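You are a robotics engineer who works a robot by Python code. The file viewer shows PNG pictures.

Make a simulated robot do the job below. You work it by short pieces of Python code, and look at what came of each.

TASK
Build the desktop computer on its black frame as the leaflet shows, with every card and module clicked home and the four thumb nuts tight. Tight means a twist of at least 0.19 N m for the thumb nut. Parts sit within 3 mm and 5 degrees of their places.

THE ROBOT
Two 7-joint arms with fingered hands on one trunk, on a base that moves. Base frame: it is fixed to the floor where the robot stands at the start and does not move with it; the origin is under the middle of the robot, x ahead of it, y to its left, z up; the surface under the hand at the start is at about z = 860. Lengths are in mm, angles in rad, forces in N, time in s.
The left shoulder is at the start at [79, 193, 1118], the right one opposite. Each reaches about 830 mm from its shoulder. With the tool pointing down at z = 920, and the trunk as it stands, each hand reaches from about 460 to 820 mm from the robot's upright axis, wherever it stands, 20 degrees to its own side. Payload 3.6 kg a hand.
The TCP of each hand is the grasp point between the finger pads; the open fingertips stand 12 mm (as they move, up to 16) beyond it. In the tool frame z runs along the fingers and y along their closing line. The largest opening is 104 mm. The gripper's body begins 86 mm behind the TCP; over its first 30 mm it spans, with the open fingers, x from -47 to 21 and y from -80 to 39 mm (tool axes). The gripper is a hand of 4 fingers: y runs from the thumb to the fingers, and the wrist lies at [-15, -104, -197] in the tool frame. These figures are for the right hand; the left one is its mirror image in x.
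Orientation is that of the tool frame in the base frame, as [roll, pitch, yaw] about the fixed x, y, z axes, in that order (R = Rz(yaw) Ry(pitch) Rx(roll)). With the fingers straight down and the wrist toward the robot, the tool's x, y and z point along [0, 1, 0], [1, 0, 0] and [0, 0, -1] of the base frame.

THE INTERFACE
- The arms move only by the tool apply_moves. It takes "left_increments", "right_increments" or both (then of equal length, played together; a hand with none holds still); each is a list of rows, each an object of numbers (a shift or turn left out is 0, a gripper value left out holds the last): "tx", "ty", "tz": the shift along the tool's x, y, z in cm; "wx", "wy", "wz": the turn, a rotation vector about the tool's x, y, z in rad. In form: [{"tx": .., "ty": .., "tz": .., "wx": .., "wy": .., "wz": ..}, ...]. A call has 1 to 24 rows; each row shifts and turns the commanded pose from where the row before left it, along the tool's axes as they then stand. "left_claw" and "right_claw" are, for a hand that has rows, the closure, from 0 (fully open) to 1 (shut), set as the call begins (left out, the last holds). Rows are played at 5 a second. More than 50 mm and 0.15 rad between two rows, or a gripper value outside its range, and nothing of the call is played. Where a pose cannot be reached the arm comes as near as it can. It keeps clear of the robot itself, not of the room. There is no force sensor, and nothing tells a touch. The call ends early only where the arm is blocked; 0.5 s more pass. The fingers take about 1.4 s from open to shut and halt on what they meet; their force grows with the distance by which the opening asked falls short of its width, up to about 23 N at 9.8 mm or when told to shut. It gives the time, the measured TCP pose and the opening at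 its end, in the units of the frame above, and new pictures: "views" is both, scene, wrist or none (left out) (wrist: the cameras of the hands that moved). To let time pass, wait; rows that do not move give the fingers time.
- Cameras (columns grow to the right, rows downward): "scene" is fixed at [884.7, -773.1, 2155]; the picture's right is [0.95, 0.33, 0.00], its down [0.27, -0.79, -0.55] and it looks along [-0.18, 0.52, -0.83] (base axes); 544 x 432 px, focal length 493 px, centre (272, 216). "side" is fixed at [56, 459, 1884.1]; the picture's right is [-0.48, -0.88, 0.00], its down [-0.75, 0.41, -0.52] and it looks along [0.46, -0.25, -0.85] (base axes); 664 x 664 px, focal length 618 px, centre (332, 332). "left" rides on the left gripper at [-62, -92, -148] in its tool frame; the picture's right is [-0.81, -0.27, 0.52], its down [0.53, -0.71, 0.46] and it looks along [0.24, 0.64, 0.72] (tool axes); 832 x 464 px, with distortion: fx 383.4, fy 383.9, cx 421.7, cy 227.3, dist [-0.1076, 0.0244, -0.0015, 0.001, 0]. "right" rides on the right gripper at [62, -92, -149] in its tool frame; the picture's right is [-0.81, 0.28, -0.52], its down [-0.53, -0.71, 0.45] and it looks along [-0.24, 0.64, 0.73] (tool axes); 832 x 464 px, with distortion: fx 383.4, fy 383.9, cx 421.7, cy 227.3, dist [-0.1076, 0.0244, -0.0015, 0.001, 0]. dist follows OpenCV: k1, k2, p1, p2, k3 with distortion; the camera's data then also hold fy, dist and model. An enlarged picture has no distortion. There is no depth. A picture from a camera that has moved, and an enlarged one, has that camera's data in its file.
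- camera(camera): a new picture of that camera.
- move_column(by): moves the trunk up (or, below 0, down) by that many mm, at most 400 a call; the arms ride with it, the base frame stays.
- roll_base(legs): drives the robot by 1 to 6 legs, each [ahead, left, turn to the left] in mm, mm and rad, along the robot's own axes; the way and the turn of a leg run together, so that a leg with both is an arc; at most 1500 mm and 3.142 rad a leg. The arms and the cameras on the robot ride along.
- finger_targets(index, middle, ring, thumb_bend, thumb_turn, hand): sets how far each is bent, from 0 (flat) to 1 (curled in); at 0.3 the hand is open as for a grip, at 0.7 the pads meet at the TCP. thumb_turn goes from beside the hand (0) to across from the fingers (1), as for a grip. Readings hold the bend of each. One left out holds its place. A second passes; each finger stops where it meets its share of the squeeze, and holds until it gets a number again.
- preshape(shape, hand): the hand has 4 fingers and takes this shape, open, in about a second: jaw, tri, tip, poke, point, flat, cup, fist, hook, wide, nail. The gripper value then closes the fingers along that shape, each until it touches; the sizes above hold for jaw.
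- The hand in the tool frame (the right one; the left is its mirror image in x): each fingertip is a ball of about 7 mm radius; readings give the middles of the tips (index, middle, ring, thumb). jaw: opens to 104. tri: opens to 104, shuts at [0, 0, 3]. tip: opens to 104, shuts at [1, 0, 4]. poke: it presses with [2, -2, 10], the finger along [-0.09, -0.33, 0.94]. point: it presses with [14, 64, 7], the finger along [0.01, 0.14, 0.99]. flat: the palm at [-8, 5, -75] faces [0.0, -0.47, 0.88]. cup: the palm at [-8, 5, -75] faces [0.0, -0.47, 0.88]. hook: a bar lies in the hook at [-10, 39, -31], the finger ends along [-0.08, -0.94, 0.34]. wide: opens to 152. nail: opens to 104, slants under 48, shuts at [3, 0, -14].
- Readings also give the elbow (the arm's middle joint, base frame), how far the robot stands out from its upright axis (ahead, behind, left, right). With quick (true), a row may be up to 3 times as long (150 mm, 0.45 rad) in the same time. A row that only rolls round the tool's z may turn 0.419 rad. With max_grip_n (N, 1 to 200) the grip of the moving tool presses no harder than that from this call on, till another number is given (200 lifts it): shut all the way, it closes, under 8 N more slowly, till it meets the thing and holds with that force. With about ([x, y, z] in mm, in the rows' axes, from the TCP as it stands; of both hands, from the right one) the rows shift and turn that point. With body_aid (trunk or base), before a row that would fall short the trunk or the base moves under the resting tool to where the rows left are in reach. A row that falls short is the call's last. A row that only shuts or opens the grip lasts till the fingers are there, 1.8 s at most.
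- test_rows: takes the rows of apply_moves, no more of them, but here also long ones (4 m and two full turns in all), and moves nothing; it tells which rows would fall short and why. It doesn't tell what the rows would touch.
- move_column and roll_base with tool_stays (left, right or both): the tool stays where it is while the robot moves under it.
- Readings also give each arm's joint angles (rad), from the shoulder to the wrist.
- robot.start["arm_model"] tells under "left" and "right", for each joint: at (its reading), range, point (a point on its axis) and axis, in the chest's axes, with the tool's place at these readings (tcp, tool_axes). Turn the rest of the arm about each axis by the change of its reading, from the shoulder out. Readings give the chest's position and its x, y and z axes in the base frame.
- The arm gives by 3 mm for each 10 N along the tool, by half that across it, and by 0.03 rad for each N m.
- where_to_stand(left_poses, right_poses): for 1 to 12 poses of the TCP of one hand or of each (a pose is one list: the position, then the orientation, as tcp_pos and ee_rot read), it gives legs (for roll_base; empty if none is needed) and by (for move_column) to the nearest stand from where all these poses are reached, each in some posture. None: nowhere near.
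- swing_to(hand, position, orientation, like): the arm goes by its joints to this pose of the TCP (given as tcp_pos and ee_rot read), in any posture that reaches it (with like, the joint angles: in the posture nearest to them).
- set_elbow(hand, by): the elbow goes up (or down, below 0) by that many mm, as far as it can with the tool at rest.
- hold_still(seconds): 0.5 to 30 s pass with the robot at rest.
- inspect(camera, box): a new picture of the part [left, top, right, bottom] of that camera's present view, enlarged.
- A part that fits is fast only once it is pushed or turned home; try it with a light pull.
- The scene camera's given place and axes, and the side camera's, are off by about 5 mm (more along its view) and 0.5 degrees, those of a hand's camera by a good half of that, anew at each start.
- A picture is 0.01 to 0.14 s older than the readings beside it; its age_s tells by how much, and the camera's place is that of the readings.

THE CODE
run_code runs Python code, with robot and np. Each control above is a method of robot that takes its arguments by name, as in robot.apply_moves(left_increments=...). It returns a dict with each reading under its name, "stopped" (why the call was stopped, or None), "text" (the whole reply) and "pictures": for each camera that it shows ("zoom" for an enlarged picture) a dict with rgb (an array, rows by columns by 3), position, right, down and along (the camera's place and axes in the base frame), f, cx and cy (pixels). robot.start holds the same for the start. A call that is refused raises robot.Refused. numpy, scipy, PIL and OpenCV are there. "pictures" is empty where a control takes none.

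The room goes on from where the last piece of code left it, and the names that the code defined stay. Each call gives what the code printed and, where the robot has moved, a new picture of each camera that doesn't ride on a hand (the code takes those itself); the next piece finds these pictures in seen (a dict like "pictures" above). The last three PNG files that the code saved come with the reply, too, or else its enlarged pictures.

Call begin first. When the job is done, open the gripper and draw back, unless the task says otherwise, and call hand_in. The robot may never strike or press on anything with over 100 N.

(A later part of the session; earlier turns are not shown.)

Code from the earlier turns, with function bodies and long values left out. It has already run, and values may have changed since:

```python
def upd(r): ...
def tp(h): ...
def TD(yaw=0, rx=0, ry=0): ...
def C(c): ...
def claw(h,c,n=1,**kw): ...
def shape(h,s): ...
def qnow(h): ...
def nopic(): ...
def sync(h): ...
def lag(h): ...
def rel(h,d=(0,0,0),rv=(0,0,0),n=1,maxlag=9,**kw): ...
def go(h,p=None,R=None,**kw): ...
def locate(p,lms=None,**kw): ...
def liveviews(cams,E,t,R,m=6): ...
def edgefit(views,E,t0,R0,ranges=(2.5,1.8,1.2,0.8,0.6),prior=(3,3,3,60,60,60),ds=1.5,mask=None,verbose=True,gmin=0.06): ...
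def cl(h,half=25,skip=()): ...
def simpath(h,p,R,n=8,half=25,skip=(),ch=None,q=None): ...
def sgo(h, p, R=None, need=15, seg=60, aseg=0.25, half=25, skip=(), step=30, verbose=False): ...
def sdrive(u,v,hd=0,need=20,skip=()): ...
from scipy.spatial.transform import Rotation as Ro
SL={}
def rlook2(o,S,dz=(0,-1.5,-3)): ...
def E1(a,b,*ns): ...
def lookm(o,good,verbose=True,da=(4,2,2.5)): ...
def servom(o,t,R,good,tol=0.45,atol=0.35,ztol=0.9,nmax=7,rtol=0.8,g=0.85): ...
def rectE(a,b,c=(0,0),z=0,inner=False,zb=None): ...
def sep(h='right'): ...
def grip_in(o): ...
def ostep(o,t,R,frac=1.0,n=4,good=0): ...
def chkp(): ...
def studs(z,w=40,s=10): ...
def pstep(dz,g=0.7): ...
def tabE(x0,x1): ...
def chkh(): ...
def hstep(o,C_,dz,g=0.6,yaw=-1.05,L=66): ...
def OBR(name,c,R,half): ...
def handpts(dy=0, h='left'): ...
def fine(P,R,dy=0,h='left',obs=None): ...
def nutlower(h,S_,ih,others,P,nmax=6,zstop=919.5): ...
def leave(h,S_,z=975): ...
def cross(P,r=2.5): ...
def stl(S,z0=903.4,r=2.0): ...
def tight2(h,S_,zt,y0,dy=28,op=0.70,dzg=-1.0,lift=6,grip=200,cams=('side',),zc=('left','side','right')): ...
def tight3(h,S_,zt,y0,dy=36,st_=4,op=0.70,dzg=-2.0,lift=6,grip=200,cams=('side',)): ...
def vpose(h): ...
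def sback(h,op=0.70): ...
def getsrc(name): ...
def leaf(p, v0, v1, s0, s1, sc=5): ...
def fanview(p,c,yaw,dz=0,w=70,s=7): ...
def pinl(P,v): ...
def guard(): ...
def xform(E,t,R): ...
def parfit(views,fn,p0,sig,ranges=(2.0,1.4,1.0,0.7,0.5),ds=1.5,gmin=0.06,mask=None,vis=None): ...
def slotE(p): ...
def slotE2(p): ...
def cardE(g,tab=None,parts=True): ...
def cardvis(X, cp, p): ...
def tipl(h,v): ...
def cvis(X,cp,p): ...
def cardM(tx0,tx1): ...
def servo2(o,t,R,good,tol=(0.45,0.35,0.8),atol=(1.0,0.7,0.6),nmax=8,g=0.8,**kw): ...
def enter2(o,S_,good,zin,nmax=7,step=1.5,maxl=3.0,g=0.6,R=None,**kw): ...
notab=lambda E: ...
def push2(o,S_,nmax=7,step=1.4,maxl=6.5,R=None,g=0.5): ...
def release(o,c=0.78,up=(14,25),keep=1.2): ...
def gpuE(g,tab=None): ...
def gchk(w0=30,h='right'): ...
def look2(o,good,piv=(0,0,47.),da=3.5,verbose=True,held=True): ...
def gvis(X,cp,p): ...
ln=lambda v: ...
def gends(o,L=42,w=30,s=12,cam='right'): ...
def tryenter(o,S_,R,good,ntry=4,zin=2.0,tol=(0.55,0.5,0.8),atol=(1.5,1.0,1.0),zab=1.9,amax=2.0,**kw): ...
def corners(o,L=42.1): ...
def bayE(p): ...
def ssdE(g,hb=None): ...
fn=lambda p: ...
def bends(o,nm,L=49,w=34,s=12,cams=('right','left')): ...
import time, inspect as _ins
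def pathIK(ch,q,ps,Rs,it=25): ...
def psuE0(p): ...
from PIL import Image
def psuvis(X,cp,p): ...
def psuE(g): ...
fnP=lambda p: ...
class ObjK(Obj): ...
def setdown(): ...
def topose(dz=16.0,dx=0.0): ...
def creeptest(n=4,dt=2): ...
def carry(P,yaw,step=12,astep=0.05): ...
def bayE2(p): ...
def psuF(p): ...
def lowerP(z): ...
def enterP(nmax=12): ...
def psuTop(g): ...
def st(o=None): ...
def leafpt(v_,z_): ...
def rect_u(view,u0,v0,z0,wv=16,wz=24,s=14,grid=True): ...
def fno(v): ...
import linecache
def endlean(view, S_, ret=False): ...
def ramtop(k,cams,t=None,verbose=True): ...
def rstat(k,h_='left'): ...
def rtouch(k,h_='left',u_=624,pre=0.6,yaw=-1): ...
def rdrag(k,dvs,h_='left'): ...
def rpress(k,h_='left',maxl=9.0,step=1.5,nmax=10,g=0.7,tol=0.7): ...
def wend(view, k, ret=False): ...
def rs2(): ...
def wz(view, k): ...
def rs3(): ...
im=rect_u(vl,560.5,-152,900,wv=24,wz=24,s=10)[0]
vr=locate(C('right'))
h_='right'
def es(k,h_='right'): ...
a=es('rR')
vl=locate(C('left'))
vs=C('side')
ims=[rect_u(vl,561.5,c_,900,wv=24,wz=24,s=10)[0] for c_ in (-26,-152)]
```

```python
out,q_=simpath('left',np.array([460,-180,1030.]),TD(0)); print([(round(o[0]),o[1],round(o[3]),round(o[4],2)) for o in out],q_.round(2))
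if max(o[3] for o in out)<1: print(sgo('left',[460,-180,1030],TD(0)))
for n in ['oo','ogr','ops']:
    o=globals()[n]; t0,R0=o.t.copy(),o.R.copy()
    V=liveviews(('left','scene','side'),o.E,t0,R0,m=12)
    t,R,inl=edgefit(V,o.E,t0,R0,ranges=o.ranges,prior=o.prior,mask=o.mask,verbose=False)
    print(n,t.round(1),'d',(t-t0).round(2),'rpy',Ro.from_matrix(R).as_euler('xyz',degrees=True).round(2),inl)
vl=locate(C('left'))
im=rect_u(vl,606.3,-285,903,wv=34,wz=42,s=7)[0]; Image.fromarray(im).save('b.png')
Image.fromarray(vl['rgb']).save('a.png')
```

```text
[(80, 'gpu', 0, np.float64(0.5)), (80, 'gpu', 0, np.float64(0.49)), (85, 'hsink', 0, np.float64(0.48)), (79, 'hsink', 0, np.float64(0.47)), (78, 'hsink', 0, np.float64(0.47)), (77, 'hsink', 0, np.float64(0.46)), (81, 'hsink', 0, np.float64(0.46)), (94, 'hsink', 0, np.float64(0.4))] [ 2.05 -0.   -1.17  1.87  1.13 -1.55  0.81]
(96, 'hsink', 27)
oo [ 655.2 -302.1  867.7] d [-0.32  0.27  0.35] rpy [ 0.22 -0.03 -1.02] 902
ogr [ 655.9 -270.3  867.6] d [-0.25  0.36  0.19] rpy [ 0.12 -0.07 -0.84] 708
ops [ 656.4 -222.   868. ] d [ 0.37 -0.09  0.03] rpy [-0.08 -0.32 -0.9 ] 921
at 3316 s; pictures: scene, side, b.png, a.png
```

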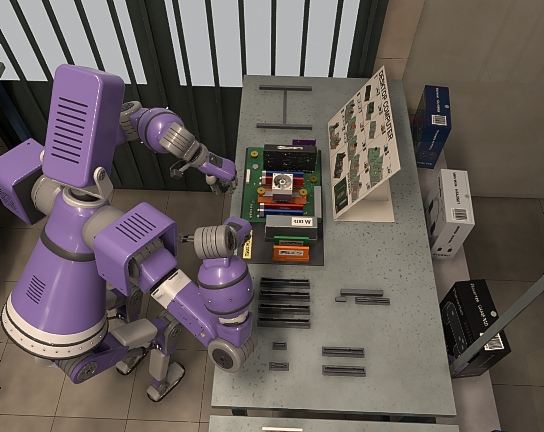

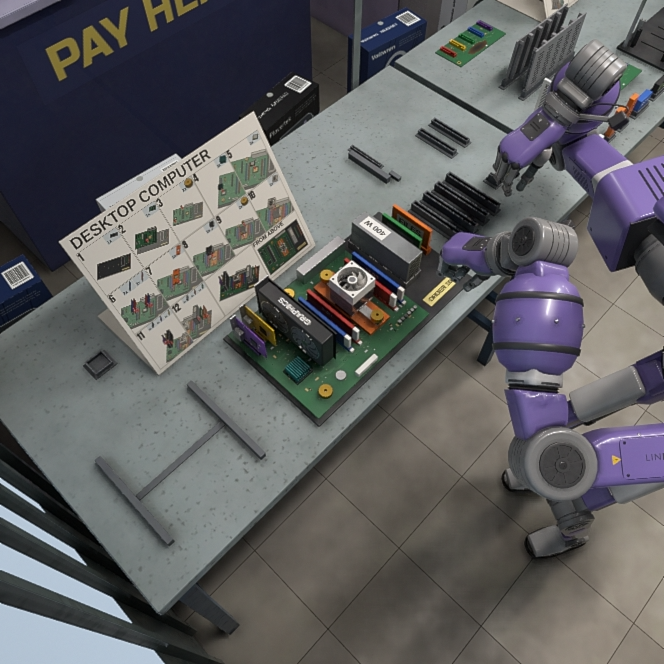

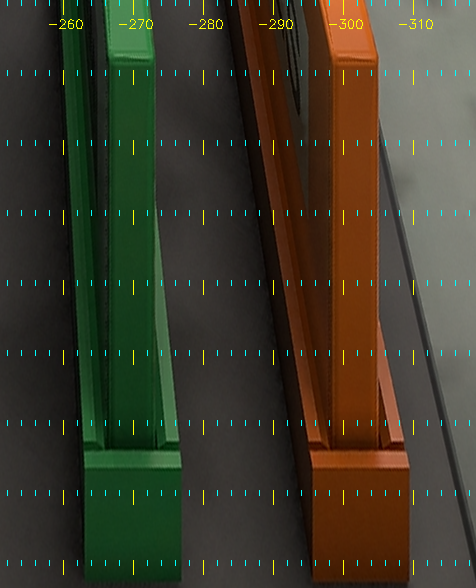

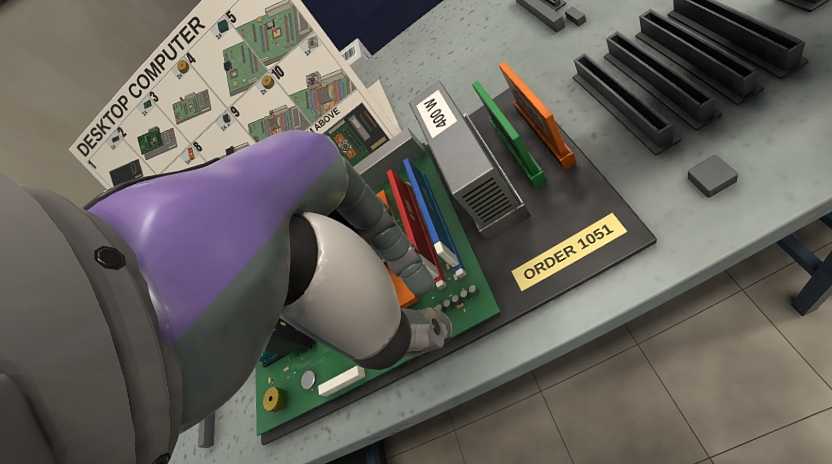

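```python
print(sgo('left',[450,-120,1070],TD(0)))
r=sdrive(-20,-390,55)
for hh in ('left','right'):
    shape(hh,'jaw'); r=claw(hh,0.0,n=5,max_grip_n=200); sync(hh); print(hh,r[hh+'_width'],tp(hh)[0].round(0),cl(hh))
upd(robot.hold_still(seconds=3))
for n in ['op','oh','of','ot','oy','opu','og','oo','ops']:
    o=globals()[n]; t0,R0=o.t.copy(),o.R.copy()
    V=liveviews(('side','scene'),o.E,t0,R0,m=12)
    t,R,inl=edgefit(V,o.E,t0,R0,ranges=o.ranges,prior=o.prior,mask=o.mask,verbose=False)
    print(n,'d',(t-t0).round(1),'rpy',Ro.from_matrix(R).as_euler('xyz',degrees=True).round(1),inl)
vs=C('side'); print({k:round(float(endlean(vs,SL[k])),1) for k in SL})
z=robot.inspect(camera='side',box=[215,195,480,435])['pictures']['zoom']['rgb']; Image.fromarray(z).save('a.png')
z=robot.inspect(camera='scene',box=[215,135,350,275])['pictures']['zoom']['rgb']; Image.fromarray(z).save('b.png')
```

```text
(116, 'hsink', 27)
base (array([ -16.582, -385.966]), np.float64(54.421865304536055)) None
left 104.1 [ 357. -120. 1069.] (179, 'hsink', 27)
right 98.7 [ 404. -382. 1069.] (106, 'table', 5)
op d [ 0.3  0.  -0.7] rpy [-0.3 -0.  -1. ] 477
oh d [ 0.2  0.5 -0.7] rpy [ 0.7 -0.3 -1. ] 399
of d [ 0.2  0.  -0.1] rpy [ 0.1 -0.1 -1.1] 598
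ot d [ 0.  -0.1  0.1] rpy [ 0.2  0.5 -1.7] 88
oy d [ 0.8 -0.2 -0.9] rpy [ 0.5 -1.  -0.7] 305
opu d [ 0.1  0.1 -0.1] rpy [ 0.5  0.3 -1.6] 412
og d [0.1 0.3 0.1] rpy [ 0.5  0.  -0.7] 986
oo d [-0.3  0.2  0.4] rpy [ 0.1 -0.  -1. ] 572
ops d [ 0.3 -0.9  0.1] rpy [-0.6 -0.1 -0.9] 689
{'bL': 1.1, 'rL': -0.0, 'rR': -0.5, 'bR': -1.0}
at 3326 s; pictures: scene, side, a.png, b.png
```

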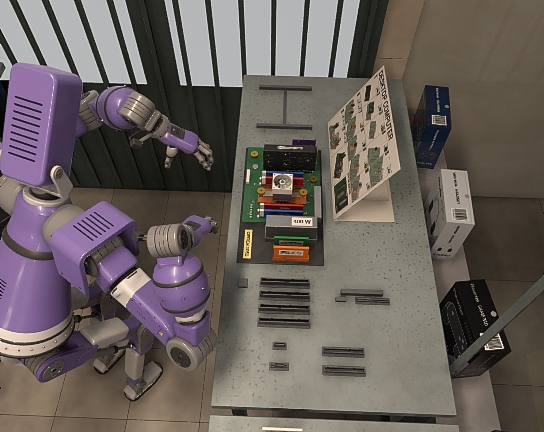

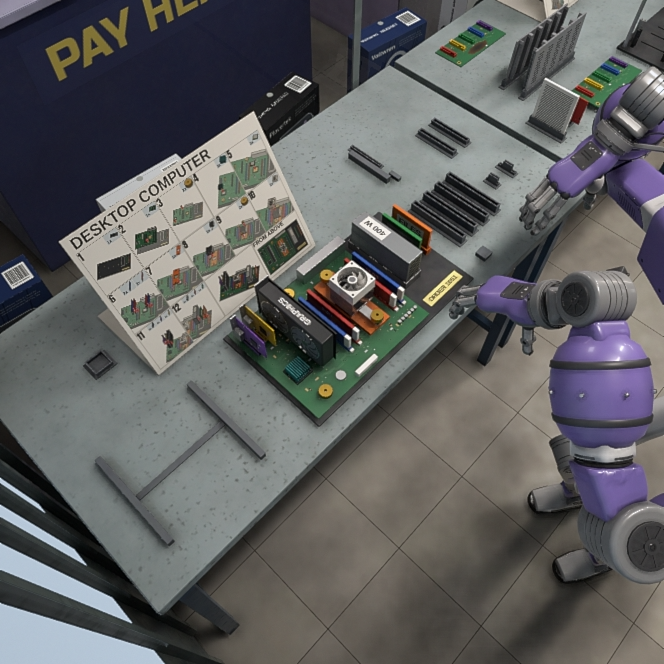

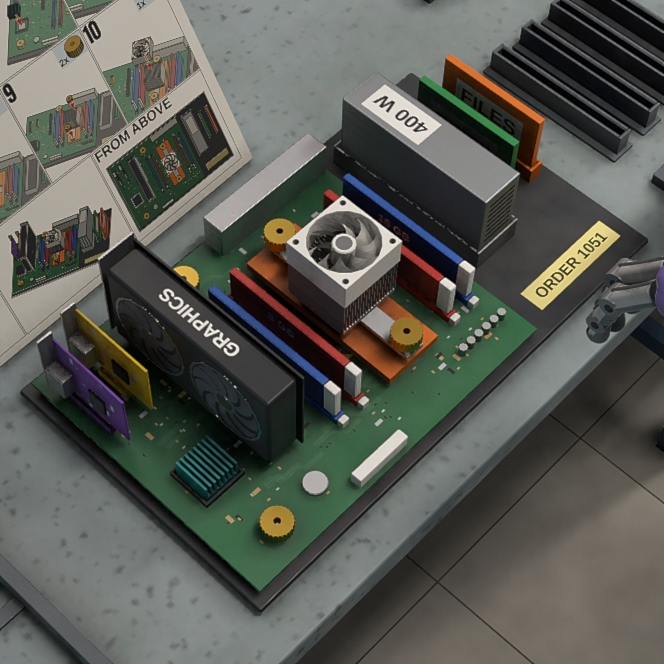

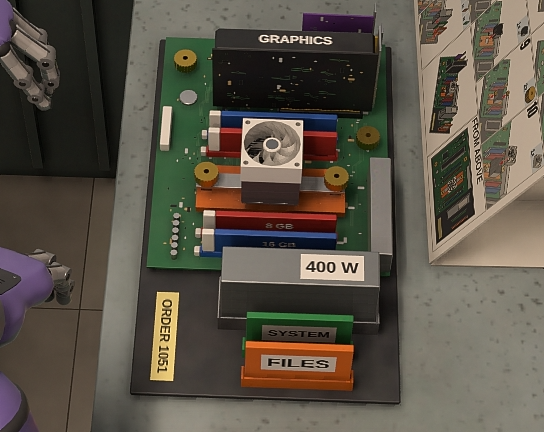

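```python
print(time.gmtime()[3:5])
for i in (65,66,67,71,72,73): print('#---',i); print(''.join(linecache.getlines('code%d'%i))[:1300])
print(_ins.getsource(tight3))
nopic()
```

```text
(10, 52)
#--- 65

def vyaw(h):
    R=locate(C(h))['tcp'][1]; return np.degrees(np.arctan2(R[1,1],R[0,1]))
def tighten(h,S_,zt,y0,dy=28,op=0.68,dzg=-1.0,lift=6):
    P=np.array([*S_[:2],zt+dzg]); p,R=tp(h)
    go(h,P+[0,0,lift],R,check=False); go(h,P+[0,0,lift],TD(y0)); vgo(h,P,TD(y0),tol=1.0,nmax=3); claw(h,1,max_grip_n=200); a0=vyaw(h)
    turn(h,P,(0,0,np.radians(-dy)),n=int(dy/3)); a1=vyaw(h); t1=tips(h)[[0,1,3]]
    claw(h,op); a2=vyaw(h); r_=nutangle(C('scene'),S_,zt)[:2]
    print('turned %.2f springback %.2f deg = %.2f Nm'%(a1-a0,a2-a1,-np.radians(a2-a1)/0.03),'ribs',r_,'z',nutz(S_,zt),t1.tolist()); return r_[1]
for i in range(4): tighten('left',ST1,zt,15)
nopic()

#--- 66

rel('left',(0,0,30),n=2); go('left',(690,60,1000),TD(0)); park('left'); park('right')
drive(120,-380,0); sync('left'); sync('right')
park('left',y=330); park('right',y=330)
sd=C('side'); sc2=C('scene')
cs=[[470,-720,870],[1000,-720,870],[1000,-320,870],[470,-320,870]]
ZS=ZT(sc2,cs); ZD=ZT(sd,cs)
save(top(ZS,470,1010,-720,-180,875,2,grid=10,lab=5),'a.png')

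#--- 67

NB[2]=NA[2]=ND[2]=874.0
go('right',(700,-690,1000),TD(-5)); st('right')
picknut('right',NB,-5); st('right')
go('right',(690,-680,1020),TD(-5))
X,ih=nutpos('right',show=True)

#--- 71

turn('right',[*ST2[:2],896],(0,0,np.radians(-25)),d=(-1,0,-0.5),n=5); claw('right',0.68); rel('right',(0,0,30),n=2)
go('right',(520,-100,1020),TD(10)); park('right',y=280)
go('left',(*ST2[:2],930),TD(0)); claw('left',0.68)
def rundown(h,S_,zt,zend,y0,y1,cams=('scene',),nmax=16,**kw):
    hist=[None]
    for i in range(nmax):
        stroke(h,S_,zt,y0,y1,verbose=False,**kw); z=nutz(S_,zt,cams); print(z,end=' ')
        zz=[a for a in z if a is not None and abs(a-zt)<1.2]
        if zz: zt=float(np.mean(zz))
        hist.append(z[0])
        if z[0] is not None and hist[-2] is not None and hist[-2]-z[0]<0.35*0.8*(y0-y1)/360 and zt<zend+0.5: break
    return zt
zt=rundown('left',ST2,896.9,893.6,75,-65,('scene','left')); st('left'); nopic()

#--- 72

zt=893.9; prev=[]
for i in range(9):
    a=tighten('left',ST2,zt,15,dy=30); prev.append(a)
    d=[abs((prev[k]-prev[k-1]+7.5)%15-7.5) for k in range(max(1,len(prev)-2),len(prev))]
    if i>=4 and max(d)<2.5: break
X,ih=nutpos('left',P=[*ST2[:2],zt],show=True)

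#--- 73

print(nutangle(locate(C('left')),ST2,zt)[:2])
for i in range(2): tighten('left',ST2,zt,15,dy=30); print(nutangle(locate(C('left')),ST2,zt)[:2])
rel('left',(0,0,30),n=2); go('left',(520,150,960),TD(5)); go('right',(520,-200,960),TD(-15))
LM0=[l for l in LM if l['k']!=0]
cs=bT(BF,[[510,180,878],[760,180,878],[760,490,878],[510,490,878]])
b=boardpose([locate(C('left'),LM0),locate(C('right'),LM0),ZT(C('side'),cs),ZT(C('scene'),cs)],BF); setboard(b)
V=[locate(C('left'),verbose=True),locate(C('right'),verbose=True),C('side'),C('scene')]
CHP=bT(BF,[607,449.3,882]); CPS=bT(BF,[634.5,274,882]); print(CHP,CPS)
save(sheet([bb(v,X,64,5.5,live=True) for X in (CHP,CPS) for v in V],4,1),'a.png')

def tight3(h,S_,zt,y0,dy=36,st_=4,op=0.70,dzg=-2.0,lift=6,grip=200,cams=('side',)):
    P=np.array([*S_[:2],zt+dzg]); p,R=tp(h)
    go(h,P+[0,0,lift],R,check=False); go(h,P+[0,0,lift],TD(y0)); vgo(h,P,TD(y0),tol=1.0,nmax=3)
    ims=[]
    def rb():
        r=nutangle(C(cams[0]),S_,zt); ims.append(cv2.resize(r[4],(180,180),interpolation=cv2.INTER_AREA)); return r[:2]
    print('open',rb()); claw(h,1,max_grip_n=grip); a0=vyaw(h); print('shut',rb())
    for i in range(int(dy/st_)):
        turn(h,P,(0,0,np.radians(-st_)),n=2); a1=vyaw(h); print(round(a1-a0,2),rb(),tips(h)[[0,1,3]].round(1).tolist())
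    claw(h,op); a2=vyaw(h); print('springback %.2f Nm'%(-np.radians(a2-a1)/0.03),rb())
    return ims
at 3326 s; pictures: none, as the robot has not moved
```

Request:
hand_in()

```text
Handed in.
```

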